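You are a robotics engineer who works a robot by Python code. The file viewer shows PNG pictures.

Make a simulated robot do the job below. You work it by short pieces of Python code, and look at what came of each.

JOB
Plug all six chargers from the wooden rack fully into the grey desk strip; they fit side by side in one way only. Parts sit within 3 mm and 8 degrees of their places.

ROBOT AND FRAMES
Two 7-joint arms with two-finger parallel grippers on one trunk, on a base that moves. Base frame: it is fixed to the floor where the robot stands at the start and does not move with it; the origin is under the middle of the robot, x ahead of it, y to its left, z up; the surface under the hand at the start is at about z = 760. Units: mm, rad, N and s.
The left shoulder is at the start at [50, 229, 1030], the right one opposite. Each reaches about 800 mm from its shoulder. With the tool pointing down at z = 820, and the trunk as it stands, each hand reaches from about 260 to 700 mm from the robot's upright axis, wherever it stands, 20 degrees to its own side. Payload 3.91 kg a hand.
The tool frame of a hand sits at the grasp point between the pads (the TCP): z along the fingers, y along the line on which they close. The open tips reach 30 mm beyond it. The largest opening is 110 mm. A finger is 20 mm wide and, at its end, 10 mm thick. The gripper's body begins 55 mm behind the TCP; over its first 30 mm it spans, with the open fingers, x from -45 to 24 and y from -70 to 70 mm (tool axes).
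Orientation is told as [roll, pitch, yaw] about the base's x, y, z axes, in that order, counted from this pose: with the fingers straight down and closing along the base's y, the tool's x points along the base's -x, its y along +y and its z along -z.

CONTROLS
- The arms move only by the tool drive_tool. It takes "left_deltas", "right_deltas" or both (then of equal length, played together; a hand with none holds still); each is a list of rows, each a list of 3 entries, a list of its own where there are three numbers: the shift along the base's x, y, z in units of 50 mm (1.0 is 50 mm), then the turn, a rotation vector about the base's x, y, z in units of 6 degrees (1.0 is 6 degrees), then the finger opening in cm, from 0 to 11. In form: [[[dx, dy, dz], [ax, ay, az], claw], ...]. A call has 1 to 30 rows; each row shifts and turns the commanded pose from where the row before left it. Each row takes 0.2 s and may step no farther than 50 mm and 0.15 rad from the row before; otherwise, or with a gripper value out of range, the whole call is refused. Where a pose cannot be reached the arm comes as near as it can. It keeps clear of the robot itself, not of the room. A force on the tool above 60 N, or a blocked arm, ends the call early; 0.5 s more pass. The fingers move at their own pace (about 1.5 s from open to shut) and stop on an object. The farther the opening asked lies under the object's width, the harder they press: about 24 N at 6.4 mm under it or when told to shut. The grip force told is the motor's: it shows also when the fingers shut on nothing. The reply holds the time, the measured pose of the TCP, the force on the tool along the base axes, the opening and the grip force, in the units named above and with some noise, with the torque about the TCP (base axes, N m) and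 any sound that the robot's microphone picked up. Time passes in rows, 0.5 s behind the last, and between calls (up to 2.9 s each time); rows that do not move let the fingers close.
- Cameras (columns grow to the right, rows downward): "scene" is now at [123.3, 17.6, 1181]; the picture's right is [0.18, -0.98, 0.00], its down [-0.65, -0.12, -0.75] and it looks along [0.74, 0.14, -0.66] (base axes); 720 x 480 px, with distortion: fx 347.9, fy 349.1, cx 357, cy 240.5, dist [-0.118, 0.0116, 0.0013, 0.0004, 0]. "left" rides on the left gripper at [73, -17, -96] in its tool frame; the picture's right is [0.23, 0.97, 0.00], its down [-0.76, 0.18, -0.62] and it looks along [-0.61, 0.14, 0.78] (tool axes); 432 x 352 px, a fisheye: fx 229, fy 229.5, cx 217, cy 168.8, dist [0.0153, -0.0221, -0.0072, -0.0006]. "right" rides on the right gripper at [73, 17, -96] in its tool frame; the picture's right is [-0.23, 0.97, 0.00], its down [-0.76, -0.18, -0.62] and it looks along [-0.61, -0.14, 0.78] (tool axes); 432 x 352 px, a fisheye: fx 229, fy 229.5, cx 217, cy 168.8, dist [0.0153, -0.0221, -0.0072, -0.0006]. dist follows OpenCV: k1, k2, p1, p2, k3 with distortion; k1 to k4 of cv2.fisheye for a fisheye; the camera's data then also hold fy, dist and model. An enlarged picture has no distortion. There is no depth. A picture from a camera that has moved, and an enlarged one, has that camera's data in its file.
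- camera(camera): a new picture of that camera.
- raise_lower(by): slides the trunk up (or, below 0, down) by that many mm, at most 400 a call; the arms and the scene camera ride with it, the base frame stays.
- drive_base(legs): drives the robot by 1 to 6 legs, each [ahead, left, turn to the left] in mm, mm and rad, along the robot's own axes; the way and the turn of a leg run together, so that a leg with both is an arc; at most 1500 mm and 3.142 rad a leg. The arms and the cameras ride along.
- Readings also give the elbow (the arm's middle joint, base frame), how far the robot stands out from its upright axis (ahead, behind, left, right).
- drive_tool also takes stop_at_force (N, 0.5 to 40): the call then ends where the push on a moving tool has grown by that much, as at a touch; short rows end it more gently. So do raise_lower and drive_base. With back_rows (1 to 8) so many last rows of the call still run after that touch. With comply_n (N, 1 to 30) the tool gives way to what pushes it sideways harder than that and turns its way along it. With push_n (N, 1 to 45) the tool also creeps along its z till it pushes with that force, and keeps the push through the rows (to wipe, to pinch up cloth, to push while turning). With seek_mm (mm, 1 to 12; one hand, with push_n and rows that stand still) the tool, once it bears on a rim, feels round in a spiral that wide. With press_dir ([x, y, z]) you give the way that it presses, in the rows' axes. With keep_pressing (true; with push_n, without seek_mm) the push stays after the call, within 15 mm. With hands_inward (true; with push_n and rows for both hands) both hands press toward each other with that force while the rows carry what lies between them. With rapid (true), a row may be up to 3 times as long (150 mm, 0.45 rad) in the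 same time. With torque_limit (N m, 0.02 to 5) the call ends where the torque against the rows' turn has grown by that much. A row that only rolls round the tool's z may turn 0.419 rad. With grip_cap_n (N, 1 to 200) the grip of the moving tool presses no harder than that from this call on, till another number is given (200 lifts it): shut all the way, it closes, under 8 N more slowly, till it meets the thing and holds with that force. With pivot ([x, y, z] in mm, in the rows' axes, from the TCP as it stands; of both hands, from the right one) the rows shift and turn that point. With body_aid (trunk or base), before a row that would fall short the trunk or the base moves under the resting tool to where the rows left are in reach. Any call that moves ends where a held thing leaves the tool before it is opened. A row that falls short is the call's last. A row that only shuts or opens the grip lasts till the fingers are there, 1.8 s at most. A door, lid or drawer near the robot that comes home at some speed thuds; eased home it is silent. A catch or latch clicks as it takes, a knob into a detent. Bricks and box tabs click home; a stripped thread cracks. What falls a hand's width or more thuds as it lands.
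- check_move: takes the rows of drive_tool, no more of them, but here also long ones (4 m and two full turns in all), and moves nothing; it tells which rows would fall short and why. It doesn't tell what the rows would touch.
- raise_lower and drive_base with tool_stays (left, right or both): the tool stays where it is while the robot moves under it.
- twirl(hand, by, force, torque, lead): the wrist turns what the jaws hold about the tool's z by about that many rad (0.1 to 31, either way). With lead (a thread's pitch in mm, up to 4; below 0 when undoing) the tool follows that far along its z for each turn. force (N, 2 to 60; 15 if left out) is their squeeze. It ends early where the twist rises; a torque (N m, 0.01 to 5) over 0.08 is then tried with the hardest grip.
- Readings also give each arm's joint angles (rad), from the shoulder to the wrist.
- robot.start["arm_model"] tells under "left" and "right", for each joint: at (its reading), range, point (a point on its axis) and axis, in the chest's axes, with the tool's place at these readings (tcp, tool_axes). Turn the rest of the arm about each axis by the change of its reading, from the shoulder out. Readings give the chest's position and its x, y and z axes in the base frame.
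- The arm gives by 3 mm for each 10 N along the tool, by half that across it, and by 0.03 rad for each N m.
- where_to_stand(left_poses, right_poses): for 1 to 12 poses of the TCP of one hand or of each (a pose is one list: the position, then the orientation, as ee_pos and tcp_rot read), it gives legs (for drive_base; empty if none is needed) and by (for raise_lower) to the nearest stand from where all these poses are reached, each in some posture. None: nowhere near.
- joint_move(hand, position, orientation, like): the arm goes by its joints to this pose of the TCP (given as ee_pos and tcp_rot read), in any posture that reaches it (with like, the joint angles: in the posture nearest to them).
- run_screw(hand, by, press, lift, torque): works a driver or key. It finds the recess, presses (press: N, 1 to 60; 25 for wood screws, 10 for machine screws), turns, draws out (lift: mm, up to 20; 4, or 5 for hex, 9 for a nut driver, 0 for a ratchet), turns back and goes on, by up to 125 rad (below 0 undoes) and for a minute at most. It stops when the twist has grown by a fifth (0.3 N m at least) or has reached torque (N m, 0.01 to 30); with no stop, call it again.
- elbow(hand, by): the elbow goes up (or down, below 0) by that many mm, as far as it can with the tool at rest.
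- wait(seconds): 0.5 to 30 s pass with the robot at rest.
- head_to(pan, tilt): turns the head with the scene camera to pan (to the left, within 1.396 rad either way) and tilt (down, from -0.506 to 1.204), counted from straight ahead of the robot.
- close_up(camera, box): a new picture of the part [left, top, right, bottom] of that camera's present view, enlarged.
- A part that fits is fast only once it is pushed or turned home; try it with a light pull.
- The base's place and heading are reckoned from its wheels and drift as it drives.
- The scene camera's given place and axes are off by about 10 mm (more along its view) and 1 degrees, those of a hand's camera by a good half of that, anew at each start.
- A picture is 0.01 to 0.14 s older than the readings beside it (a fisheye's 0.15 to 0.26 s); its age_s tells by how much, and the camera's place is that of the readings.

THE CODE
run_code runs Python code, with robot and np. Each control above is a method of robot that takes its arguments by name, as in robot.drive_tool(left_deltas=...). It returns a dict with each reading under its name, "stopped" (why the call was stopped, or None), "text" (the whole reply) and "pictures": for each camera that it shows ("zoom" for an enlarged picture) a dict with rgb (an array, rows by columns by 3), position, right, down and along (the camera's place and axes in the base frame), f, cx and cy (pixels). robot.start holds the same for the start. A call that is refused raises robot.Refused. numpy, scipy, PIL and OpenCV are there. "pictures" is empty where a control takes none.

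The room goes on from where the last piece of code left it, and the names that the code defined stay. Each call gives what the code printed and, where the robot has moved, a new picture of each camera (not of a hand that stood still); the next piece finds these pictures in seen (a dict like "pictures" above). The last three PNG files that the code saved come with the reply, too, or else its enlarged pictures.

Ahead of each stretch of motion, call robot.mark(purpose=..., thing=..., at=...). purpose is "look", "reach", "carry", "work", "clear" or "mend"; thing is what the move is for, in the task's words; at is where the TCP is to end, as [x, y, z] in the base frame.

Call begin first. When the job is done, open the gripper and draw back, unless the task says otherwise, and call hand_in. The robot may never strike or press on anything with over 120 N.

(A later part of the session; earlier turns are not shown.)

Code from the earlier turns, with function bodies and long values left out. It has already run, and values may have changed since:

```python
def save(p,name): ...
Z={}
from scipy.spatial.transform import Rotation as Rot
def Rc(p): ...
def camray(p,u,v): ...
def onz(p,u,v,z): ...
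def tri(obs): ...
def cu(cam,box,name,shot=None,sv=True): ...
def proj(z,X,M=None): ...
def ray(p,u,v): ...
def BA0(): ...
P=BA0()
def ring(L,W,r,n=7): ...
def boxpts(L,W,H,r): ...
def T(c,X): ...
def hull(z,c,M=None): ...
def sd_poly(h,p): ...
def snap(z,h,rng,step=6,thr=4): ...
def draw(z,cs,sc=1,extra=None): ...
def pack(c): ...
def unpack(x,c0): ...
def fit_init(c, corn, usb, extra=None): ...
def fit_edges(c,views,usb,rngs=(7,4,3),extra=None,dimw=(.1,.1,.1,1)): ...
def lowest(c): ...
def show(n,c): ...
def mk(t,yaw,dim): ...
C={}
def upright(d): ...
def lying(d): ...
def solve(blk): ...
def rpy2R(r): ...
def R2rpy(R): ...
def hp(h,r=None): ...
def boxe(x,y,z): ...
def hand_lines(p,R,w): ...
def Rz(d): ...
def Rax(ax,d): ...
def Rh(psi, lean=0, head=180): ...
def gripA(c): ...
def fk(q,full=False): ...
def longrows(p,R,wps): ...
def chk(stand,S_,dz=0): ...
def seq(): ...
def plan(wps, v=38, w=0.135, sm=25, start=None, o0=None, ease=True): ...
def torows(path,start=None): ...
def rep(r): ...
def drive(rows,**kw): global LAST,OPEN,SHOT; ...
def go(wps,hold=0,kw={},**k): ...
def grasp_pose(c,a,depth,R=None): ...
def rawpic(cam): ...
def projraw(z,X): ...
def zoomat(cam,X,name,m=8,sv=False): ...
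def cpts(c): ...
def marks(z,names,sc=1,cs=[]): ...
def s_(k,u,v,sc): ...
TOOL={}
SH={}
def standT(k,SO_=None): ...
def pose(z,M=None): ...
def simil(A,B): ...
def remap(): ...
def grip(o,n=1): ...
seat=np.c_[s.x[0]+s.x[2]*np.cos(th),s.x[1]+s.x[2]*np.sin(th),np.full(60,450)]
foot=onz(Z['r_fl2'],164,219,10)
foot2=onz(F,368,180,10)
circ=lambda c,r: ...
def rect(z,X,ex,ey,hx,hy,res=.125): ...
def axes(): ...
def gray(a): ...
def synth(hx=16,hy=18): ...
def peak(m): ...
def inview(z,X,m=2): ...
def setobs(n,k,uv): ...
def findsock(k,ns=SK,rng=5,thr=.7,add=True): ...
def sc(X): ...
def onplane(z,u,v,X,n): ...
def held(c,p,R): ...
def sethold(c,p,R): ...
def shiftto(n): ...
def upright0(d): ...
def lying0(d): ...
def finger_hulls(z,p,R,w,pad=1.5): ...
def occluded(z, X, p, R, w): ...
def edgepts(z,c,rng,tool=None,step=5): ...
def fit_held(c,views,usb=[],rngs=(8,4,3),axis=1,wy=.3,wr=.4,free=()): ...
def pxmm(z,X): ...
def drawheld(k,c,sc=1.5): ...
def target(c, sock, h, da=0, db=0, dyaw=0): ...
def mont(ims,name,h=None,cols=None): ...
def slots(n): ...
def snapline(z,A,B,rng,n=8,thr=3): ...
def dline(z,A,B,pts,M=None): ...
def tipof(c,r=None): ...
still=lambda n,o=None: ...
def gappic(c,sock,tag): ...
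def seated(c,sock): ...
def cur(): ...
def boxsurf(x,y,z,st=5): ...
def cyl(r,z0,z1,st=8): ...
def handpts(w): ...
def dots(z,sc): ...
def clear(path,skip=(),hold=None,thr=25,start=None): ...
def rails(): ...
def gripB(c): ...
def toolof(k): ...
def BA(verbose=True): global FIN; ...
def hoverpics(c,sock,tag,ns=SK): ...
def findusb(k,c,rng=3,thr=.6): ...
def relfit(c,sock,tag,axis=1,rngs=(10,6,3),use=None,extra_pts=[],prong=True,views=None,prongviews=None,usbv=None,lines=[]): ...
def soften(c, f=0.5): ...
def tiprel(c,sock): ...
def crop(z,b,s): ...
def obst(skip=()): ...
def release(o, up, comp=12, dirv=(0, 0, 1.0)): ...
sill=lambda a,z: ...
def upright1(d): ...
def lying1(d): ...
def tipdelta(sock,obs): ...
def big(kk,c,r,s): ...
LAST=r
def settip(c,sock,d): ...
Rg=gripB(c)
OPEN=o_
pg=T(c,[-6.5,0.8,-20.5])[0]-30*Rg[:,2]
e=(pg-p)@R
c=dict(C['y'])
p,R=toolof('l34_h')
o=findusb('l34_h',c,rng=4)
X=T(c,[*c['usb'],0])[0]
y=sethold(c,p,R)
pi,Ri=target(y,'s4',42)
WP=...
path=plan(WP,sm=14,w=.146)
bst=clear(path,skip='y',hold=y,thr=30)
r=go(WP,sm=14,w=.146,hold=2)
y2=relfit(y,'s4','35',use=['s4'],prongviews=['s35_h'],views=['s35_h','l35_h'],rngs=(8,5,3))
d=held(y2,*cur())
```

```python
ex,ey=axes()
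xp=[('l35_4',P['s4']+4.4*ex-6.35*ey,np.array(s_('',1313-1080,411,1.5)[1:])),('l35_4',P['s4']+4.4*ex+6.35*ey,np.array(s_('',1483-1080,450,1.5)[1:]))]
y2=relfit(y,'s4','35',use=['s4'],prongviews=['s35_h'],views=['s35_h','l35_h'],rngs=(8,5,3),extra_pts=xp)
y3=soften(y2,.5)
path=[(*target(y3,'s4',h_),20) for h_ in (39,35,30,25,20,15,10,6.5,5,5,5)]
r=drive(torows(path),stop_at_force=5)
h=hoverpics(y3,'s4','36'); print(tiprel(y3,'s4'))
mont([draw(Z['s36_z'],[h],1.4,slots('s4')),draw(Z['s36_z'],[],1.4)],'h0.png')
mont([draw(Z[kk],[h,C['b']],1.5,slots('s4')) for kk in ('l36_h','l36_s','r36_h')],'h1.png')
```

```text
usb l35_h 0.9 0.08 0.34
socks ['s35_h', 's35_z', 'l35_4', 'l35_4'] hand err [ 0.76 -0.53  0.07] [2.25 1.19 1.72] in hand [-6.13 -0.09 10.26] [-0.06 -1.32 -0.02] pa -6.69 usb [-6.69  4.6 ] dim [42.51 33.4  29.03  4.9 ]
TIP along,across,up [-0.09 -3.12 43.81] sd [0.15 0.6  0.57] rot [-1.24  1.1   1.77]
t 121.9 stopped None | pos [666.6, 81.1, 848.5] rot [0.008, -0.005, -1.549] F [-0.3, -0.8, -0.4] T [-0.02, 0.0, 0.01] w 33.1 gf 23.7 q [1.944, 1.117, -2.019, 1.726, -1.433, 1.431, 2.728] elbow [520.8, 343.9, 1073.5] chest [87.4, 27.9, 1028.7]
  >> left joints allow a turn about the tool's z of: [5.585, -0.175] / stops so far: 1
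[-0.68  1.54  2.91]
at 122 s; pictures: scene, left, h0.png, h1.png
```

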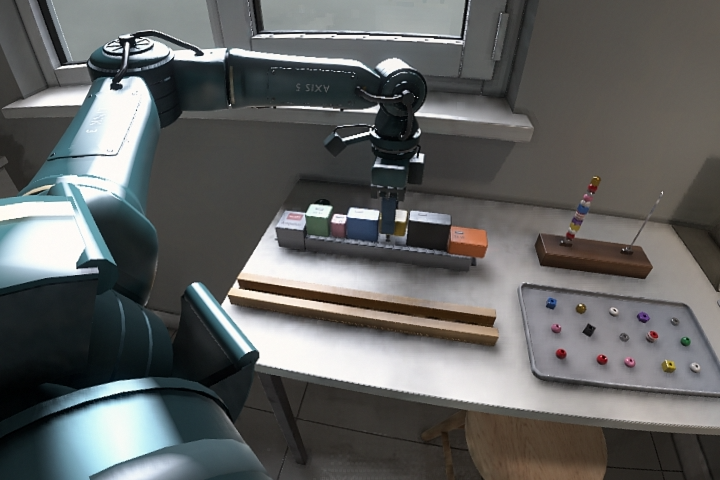

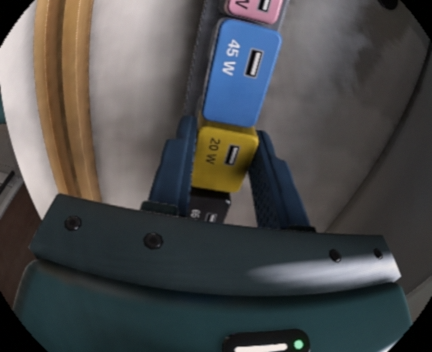

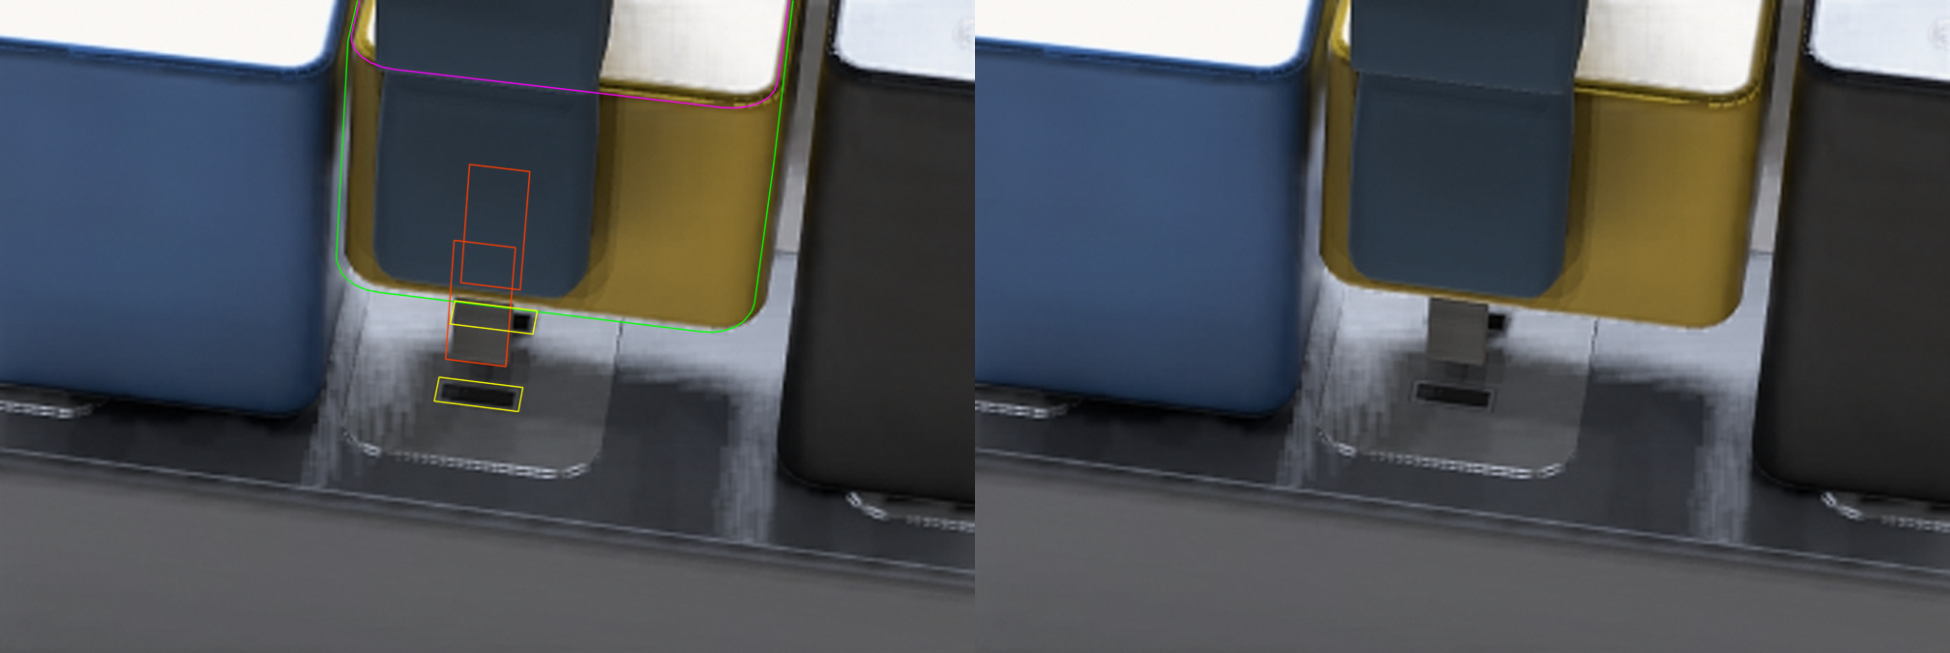

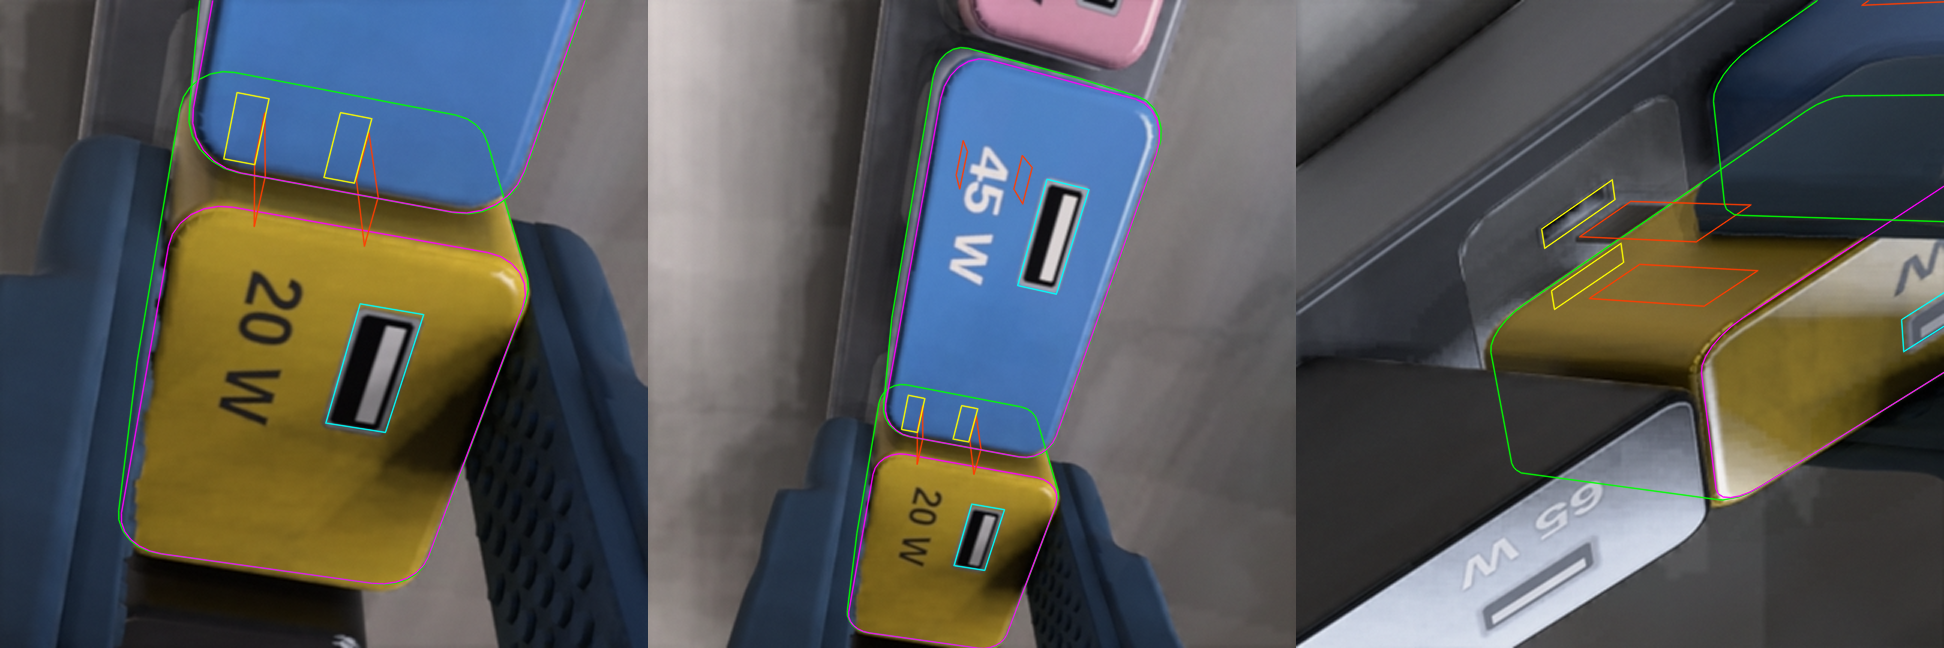

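```python
SH[Z['l36_h']['shot']]=np.zeros(6)
xp=[]
for o in findusb('l36_s',C['b']): xp.append(('l36_s',T(C['b'],[*C['b']['usb'],0])[0],np.array(o[1:])))
zoomat('right',[P['s4']+[0,12,18],P['s4']+[0,-12,0],P['s4']+[-14,0,0]],'r36_z',m=1)
y4=relfit(y,'s4','36',use=['s4'],views=['s36_h'],rngs=(8,5,3),extra_pts=xp)
def ctr(kk,X): return proj(Z[kk],X)[0].round().astype(int)
Xs=P['s4']-6.35*ey+[0,0,1.5]; print(ctr('s36_z',Xs),ctr('r36_z',Xs))
mont([big('s36_z',ctr('s36_z',Xs),60,5),big('r36_z',ctr('r36_z',Xs),100,3)],'h2.png')
```

```text
usb l36_s 0.9 -0.34 0.07
usb l36_h 0.92 0.07 0.34
socks ['l36_s'] hand err [-0.13 -0.33  0.07] [-0.05  0.05 -0.08] in hand [-6.18  0.07  9.62] [ 0.03 -0.11  0.04] pa -7.23 usb [-7.23  4.28] dim [42.71 33.16 29.23  4.9 ]
TIP along,across,up [-0.12  1.81  3.44] sd [0.64 0.57 1.18] rot [ 0.34 -0.36 -0.81]
[355 282] [123 236]
at 122 s; pictures: h0.png, h1.png, h2.png
```

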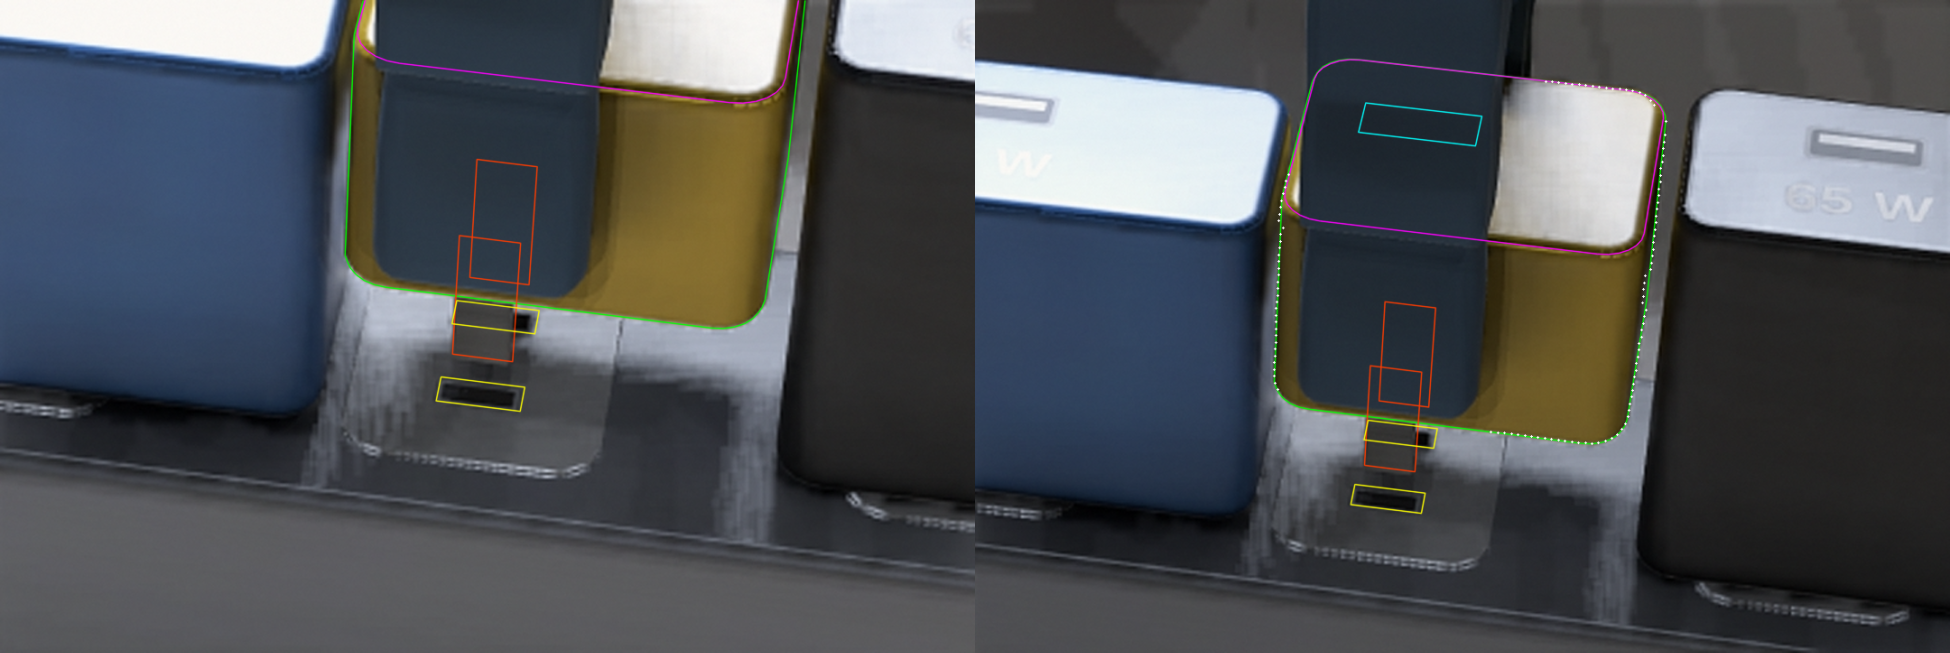

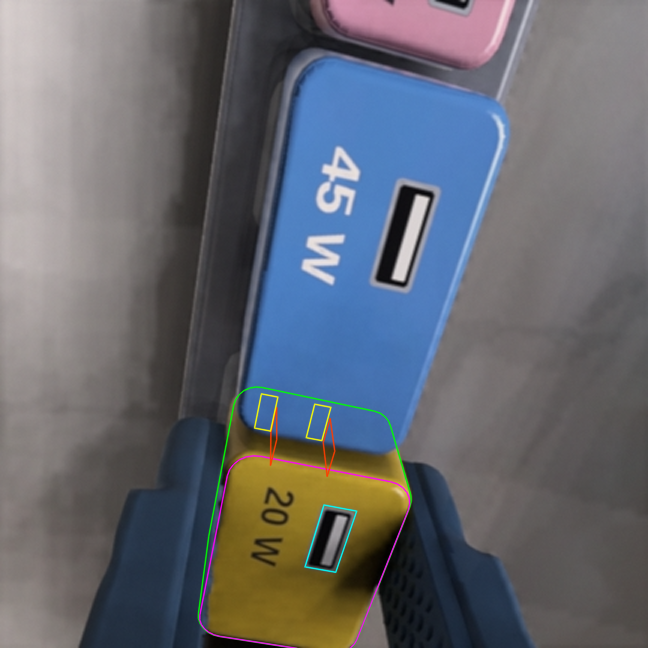

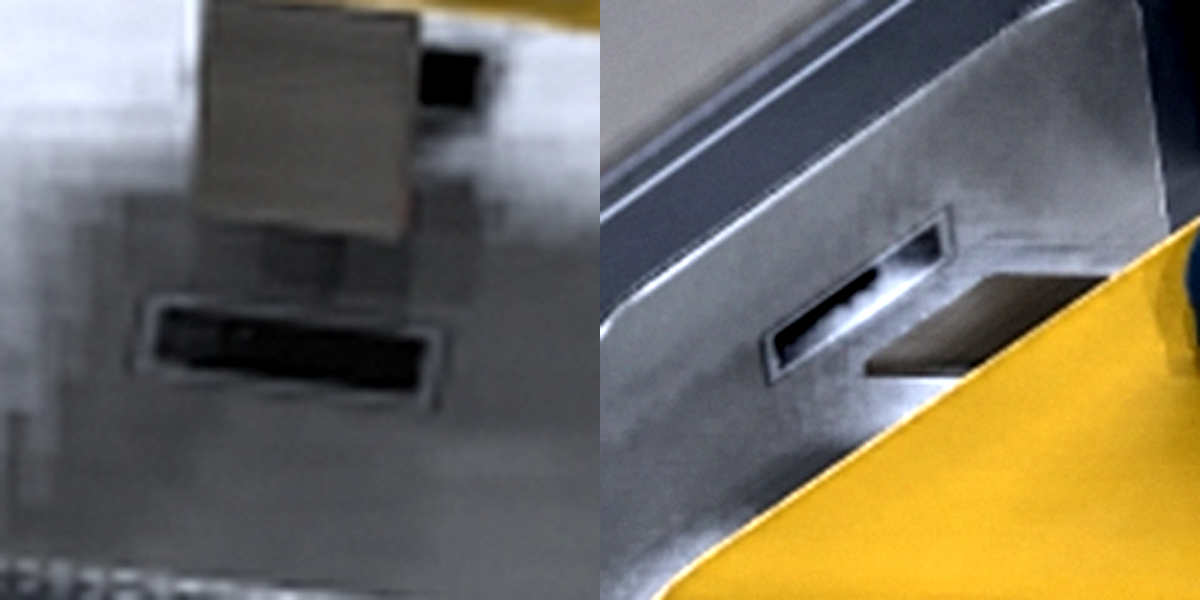

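```python
dl=tipdelta('s4',[('s36_z',5,(292,349),(299,223)),('r36_z',3,(859,296.5),(928,322))])
tp=np.array([dl[0],((dl[1]+.55)+1.81)/2,dl[2]]); print(tp)
assert abs(dl[1]+.55-1.81)<1.5
y5=settip(soften(y4,.8),'s4',tp)
robot.mark(purpose='work',thing='yellow 20 W charger',at=target(y5,'s4',-16)[0].tolist())
path=[(*target(y5,'s4',h_),20) for h_ in (2.8,2,0.5,-1.5,-4,-6)]
r=drive(torows(path),stop_at_force=9); tp=tiprel(y5,'s4'); print(tp)
if tp[2]<-2.4:
    r=drive(still(11),push_n=32,comply_n=4,press_dir=[0,0,-1]); print(tiprel(y5,'s4'))
gappic(y5,'s4','37')
```

```text
delta [-0.23  1.93  3.13] res mm [-0.01 -0.08 -0.05 -0.05] sd [0.22 0.36 0.32]
[-0.23  2.14  3.13]
t 123.4 stopped None | pos [665.0, 80.8, 842.9] rot [0.006, -0.005, -1.538] F [-0.9, 0.0, 2.7] T [0.06, 0.02, 0.03] w 33.1 gf 24.2 q [1.929, 1.119, -2.023, 1.733, -1.443, 1.414, 2.745] elbow [519.3, 342.7, 1073.6] chest [87.2, 27.9, 1028.8]
  >> left joints allow a turn about the tool's z of: [5.76, -0.175] / stops so far: 1
[ 0.02  0.1  -3.97]
t 125.8 stopped None | pos [665.9, 80.8, 829.3] rot [0.01, -0.007, -1.539] F [-2.0, 4.6, 32.1] T [0.12, 0.19, -0.03] w 33.1 gf 23.6 q [1.892, 1.117, -2.023, 1.726, -1.461, 1.382, 2.744] elbow [524.0, 339.1, 1068.5] chest [85.1, 26.7, 1029.4]
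  >> left joints allow a turn about the tool's z of: [5.76, -0.175] / heard: snap / stops so far: 1
[  0.8    0.45 -15.8 ]
at 126 s; pictures: scene, left, h0.png, h1.png
```

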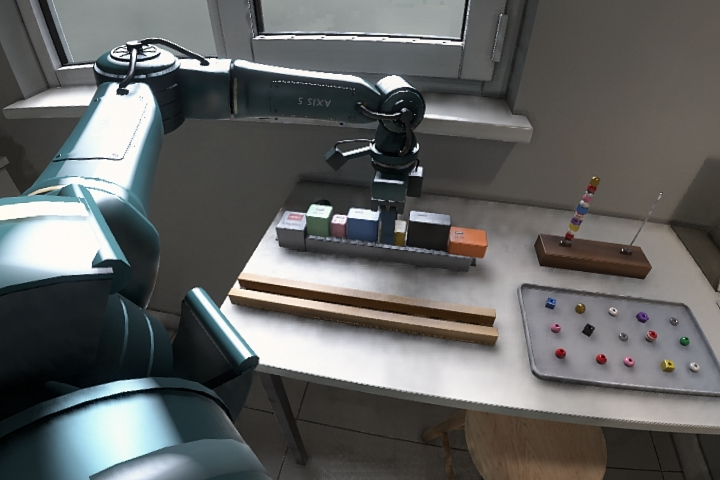

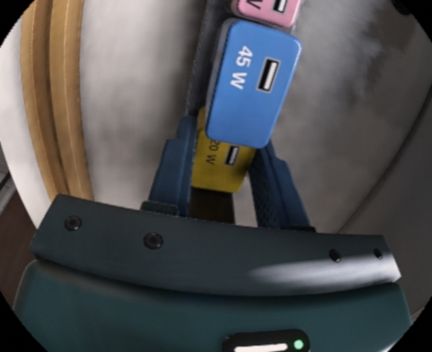

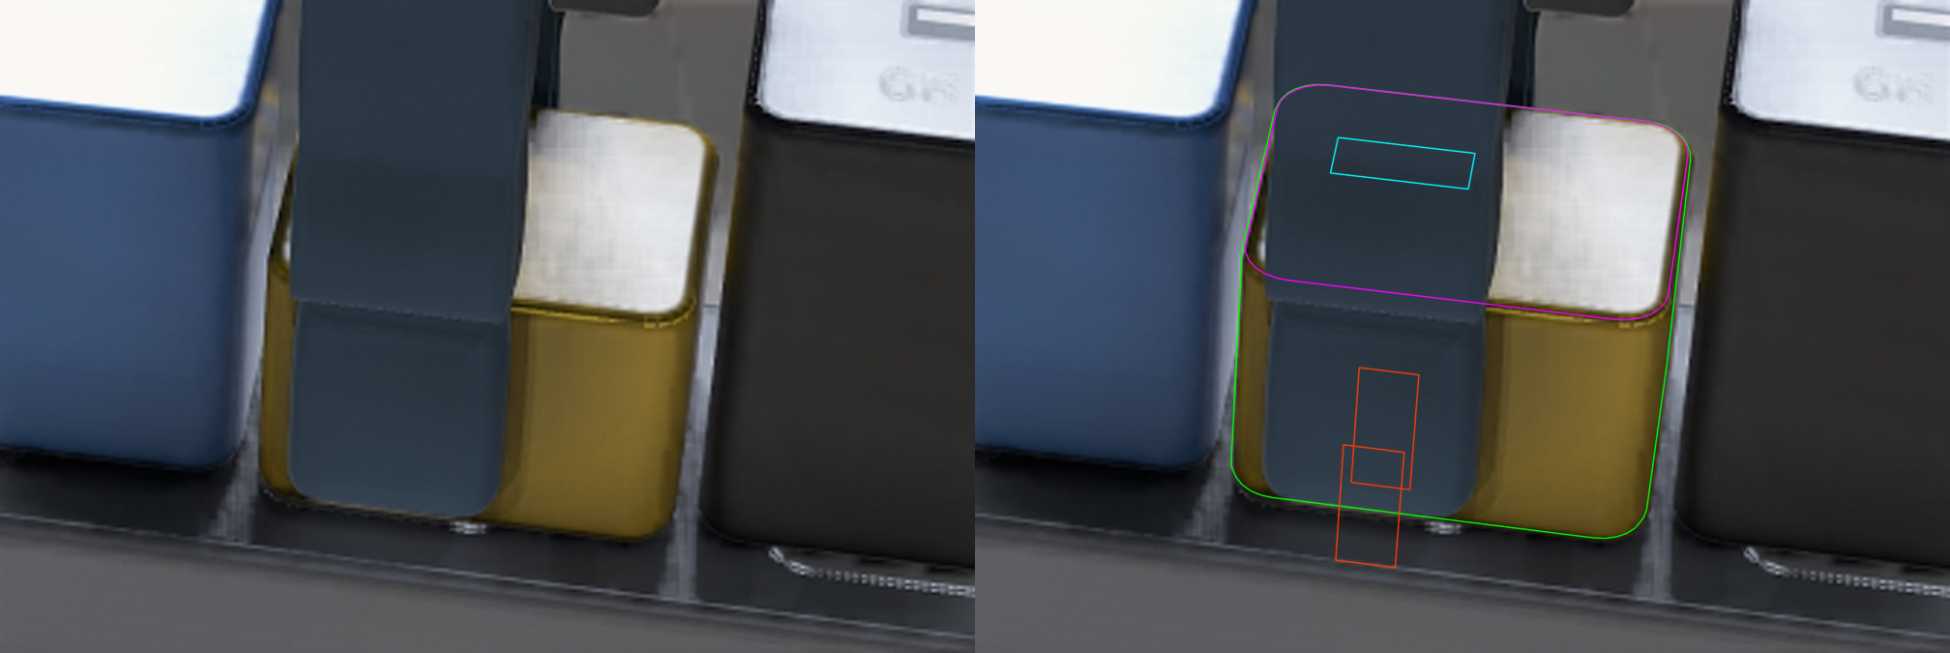

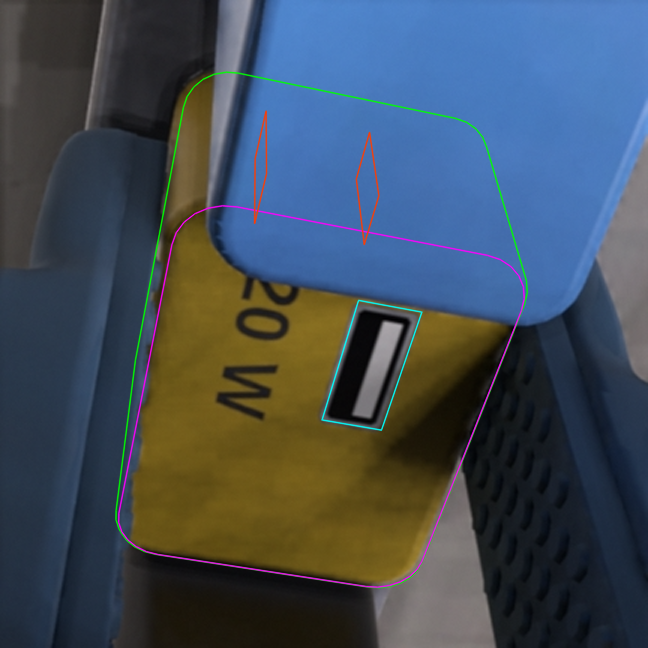

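```python
C['y']=seated(y5,'s4')
p,R=cur(); end=np.array([600,140,960.])
WP=[(p+[0,0,62],R,54),(end,Rh(262),70)]
path=plan(WP,o0=54,sm=14); o_=OPEN; OPEN=54; clear(path); OPEN=o_
rows=torows(path); rows[0][0][2]+=14/50
rows=[[[0,0,0],[0,0,0],5.4]]+rows+[[[0,0,0],[0,0,0],7.0]]
print(robot.check_move(left_deltas=rows)['text'])
robot.mark(purpose='clear',thing='yellow 20 W charger',at=end.tolist())
r=drive(rows)
zoomat('scene',np.r_[cpts(C['g']),cpts(C['b']),[P['reset']]],'s38_a',m=6); zoomat('scene',np.r_[cpts(C['y']),cpts(C['o'])],'s38_b',m=6)
mont([draw(Z['s38_a'],[],1.35),draw(Z['s38_a'],[C[n] for n in 'gpby'],1.35)],'h0.png')
mont([draw(Z['s38_b'],[],1.35),draw(Z['s38_b'],[C[n] for n in 'yko'],1.35)],'h1.png')
cu('scene',[400,390,640,480],'s38_st',sv=False); cu('right',[160,0,280,100],'r38_st',sv=False)
mont([draw(Z['s38_st'],[],1.2,[seat,circ(foot,15),circ(foot2,15)]),draw(Z['r38_st'],[],1.3,[seat,circ(foot,15),circ(foot2,15)])],'h2.png')
```

```text
clearance {('fing', 'y'): (10.3, 0.0), ('fing', 'b'): (13.7, 0.0), ('fing', 'strip'): (13.9, 0.0), ('fing', 'k'): (23.0, 0.7)} rows 7
every row is in reach
t 128.7 stopped None | pos [599.1, 142.4, 957.2] rot [-0.002, 0.006, -1.707] F [-0.3, -0.4, 0.0] T [0.03, 0.01, -0.03] w 72.8 gf 0.0 q [2.161, 1.358, -1.836, 1.977, -1.332, 1.815, 2.637] elbow [474.3, 404.5, 1074.5] chest [87.3, 28.6, 1029.6]
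  >> left joints allow a turn about the tool's z of: [5.585, -0.349] / stops so far: 1
at 129 s; pictures: scene, left, h0.png, h1.png, h2.png
```

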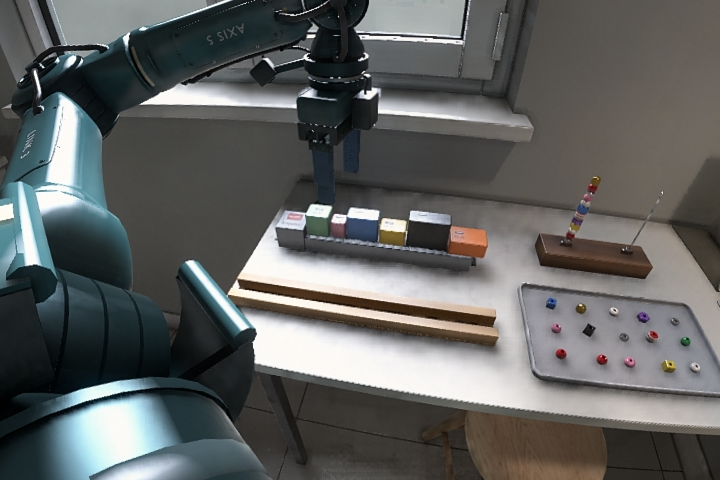

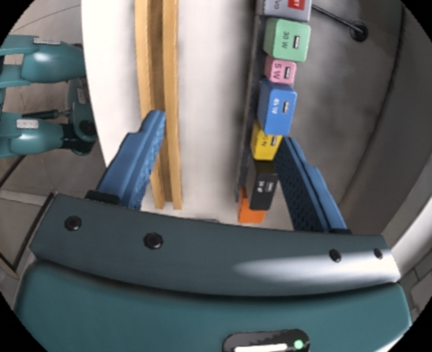

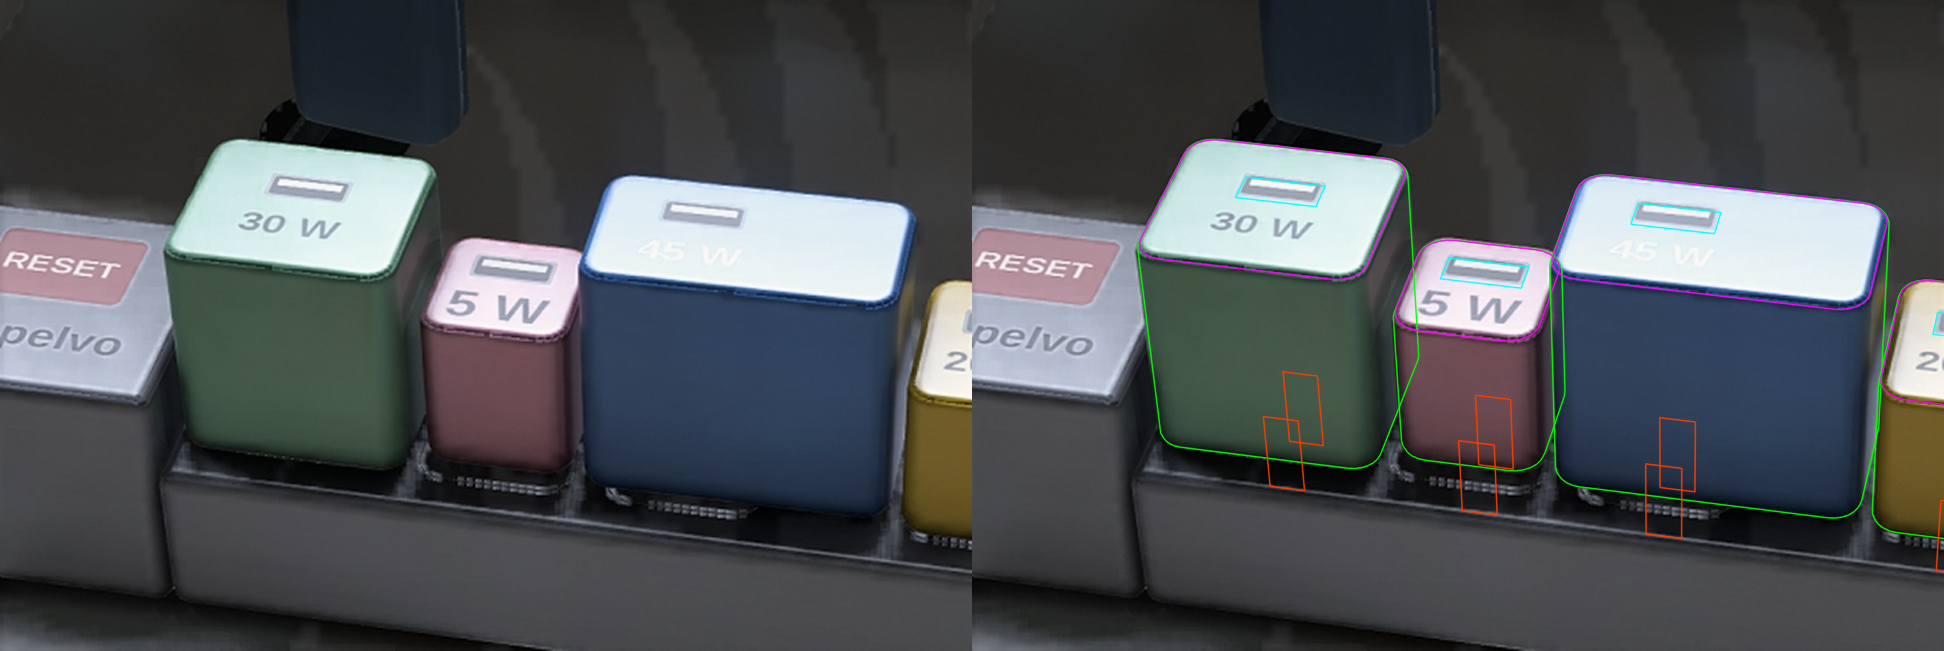

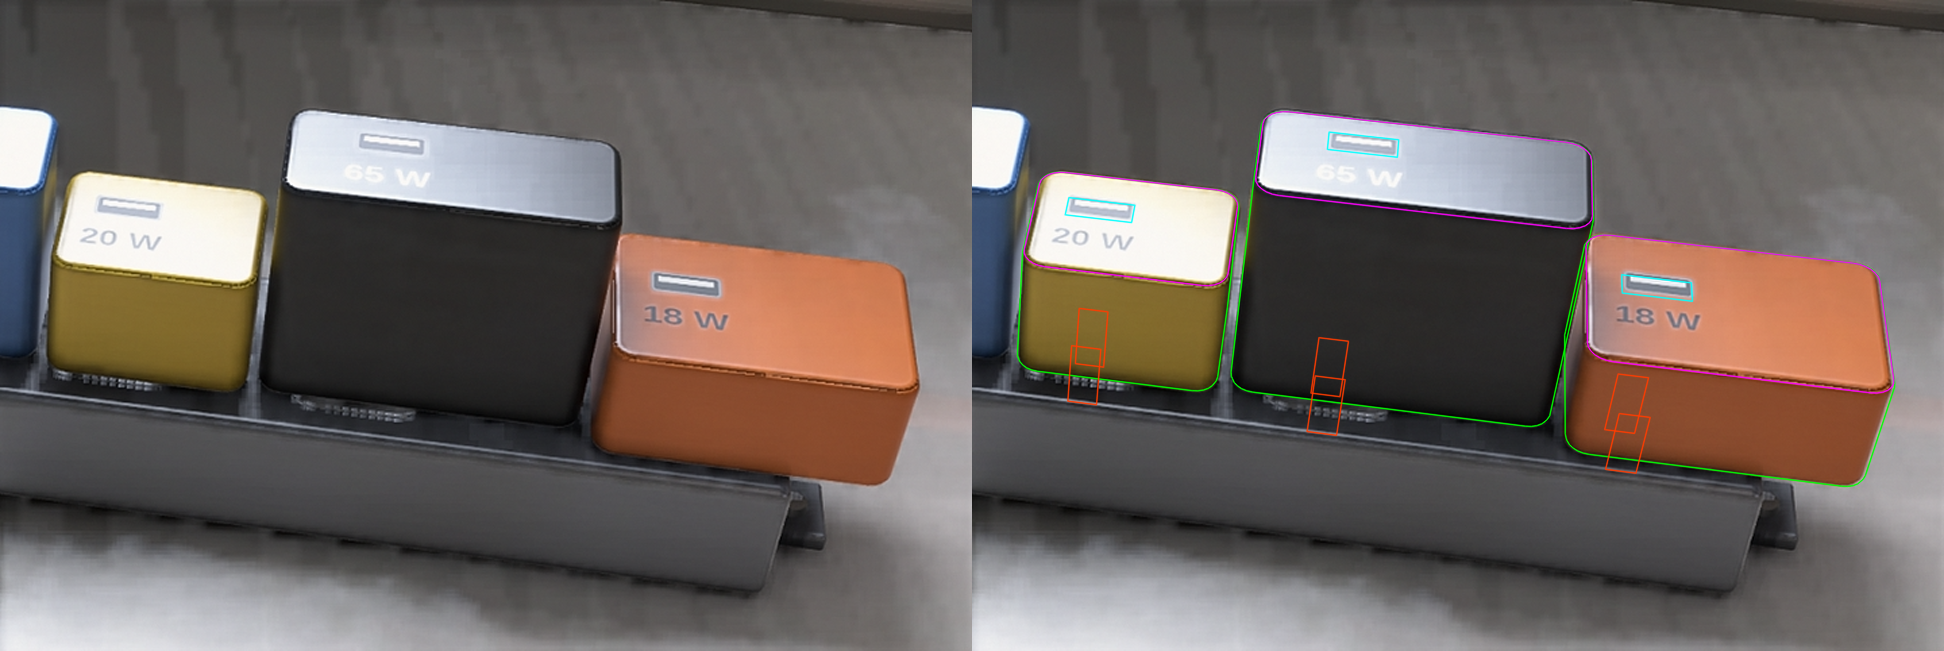

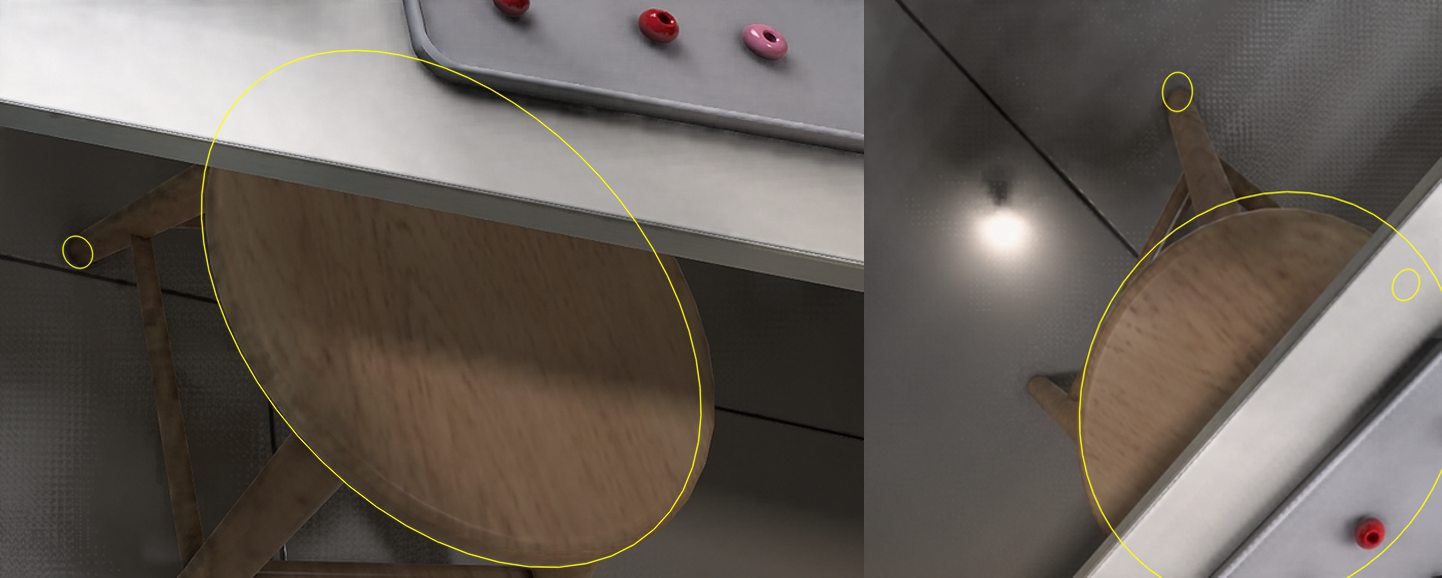

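Request:
hand_in()

```text
Handed in.
```

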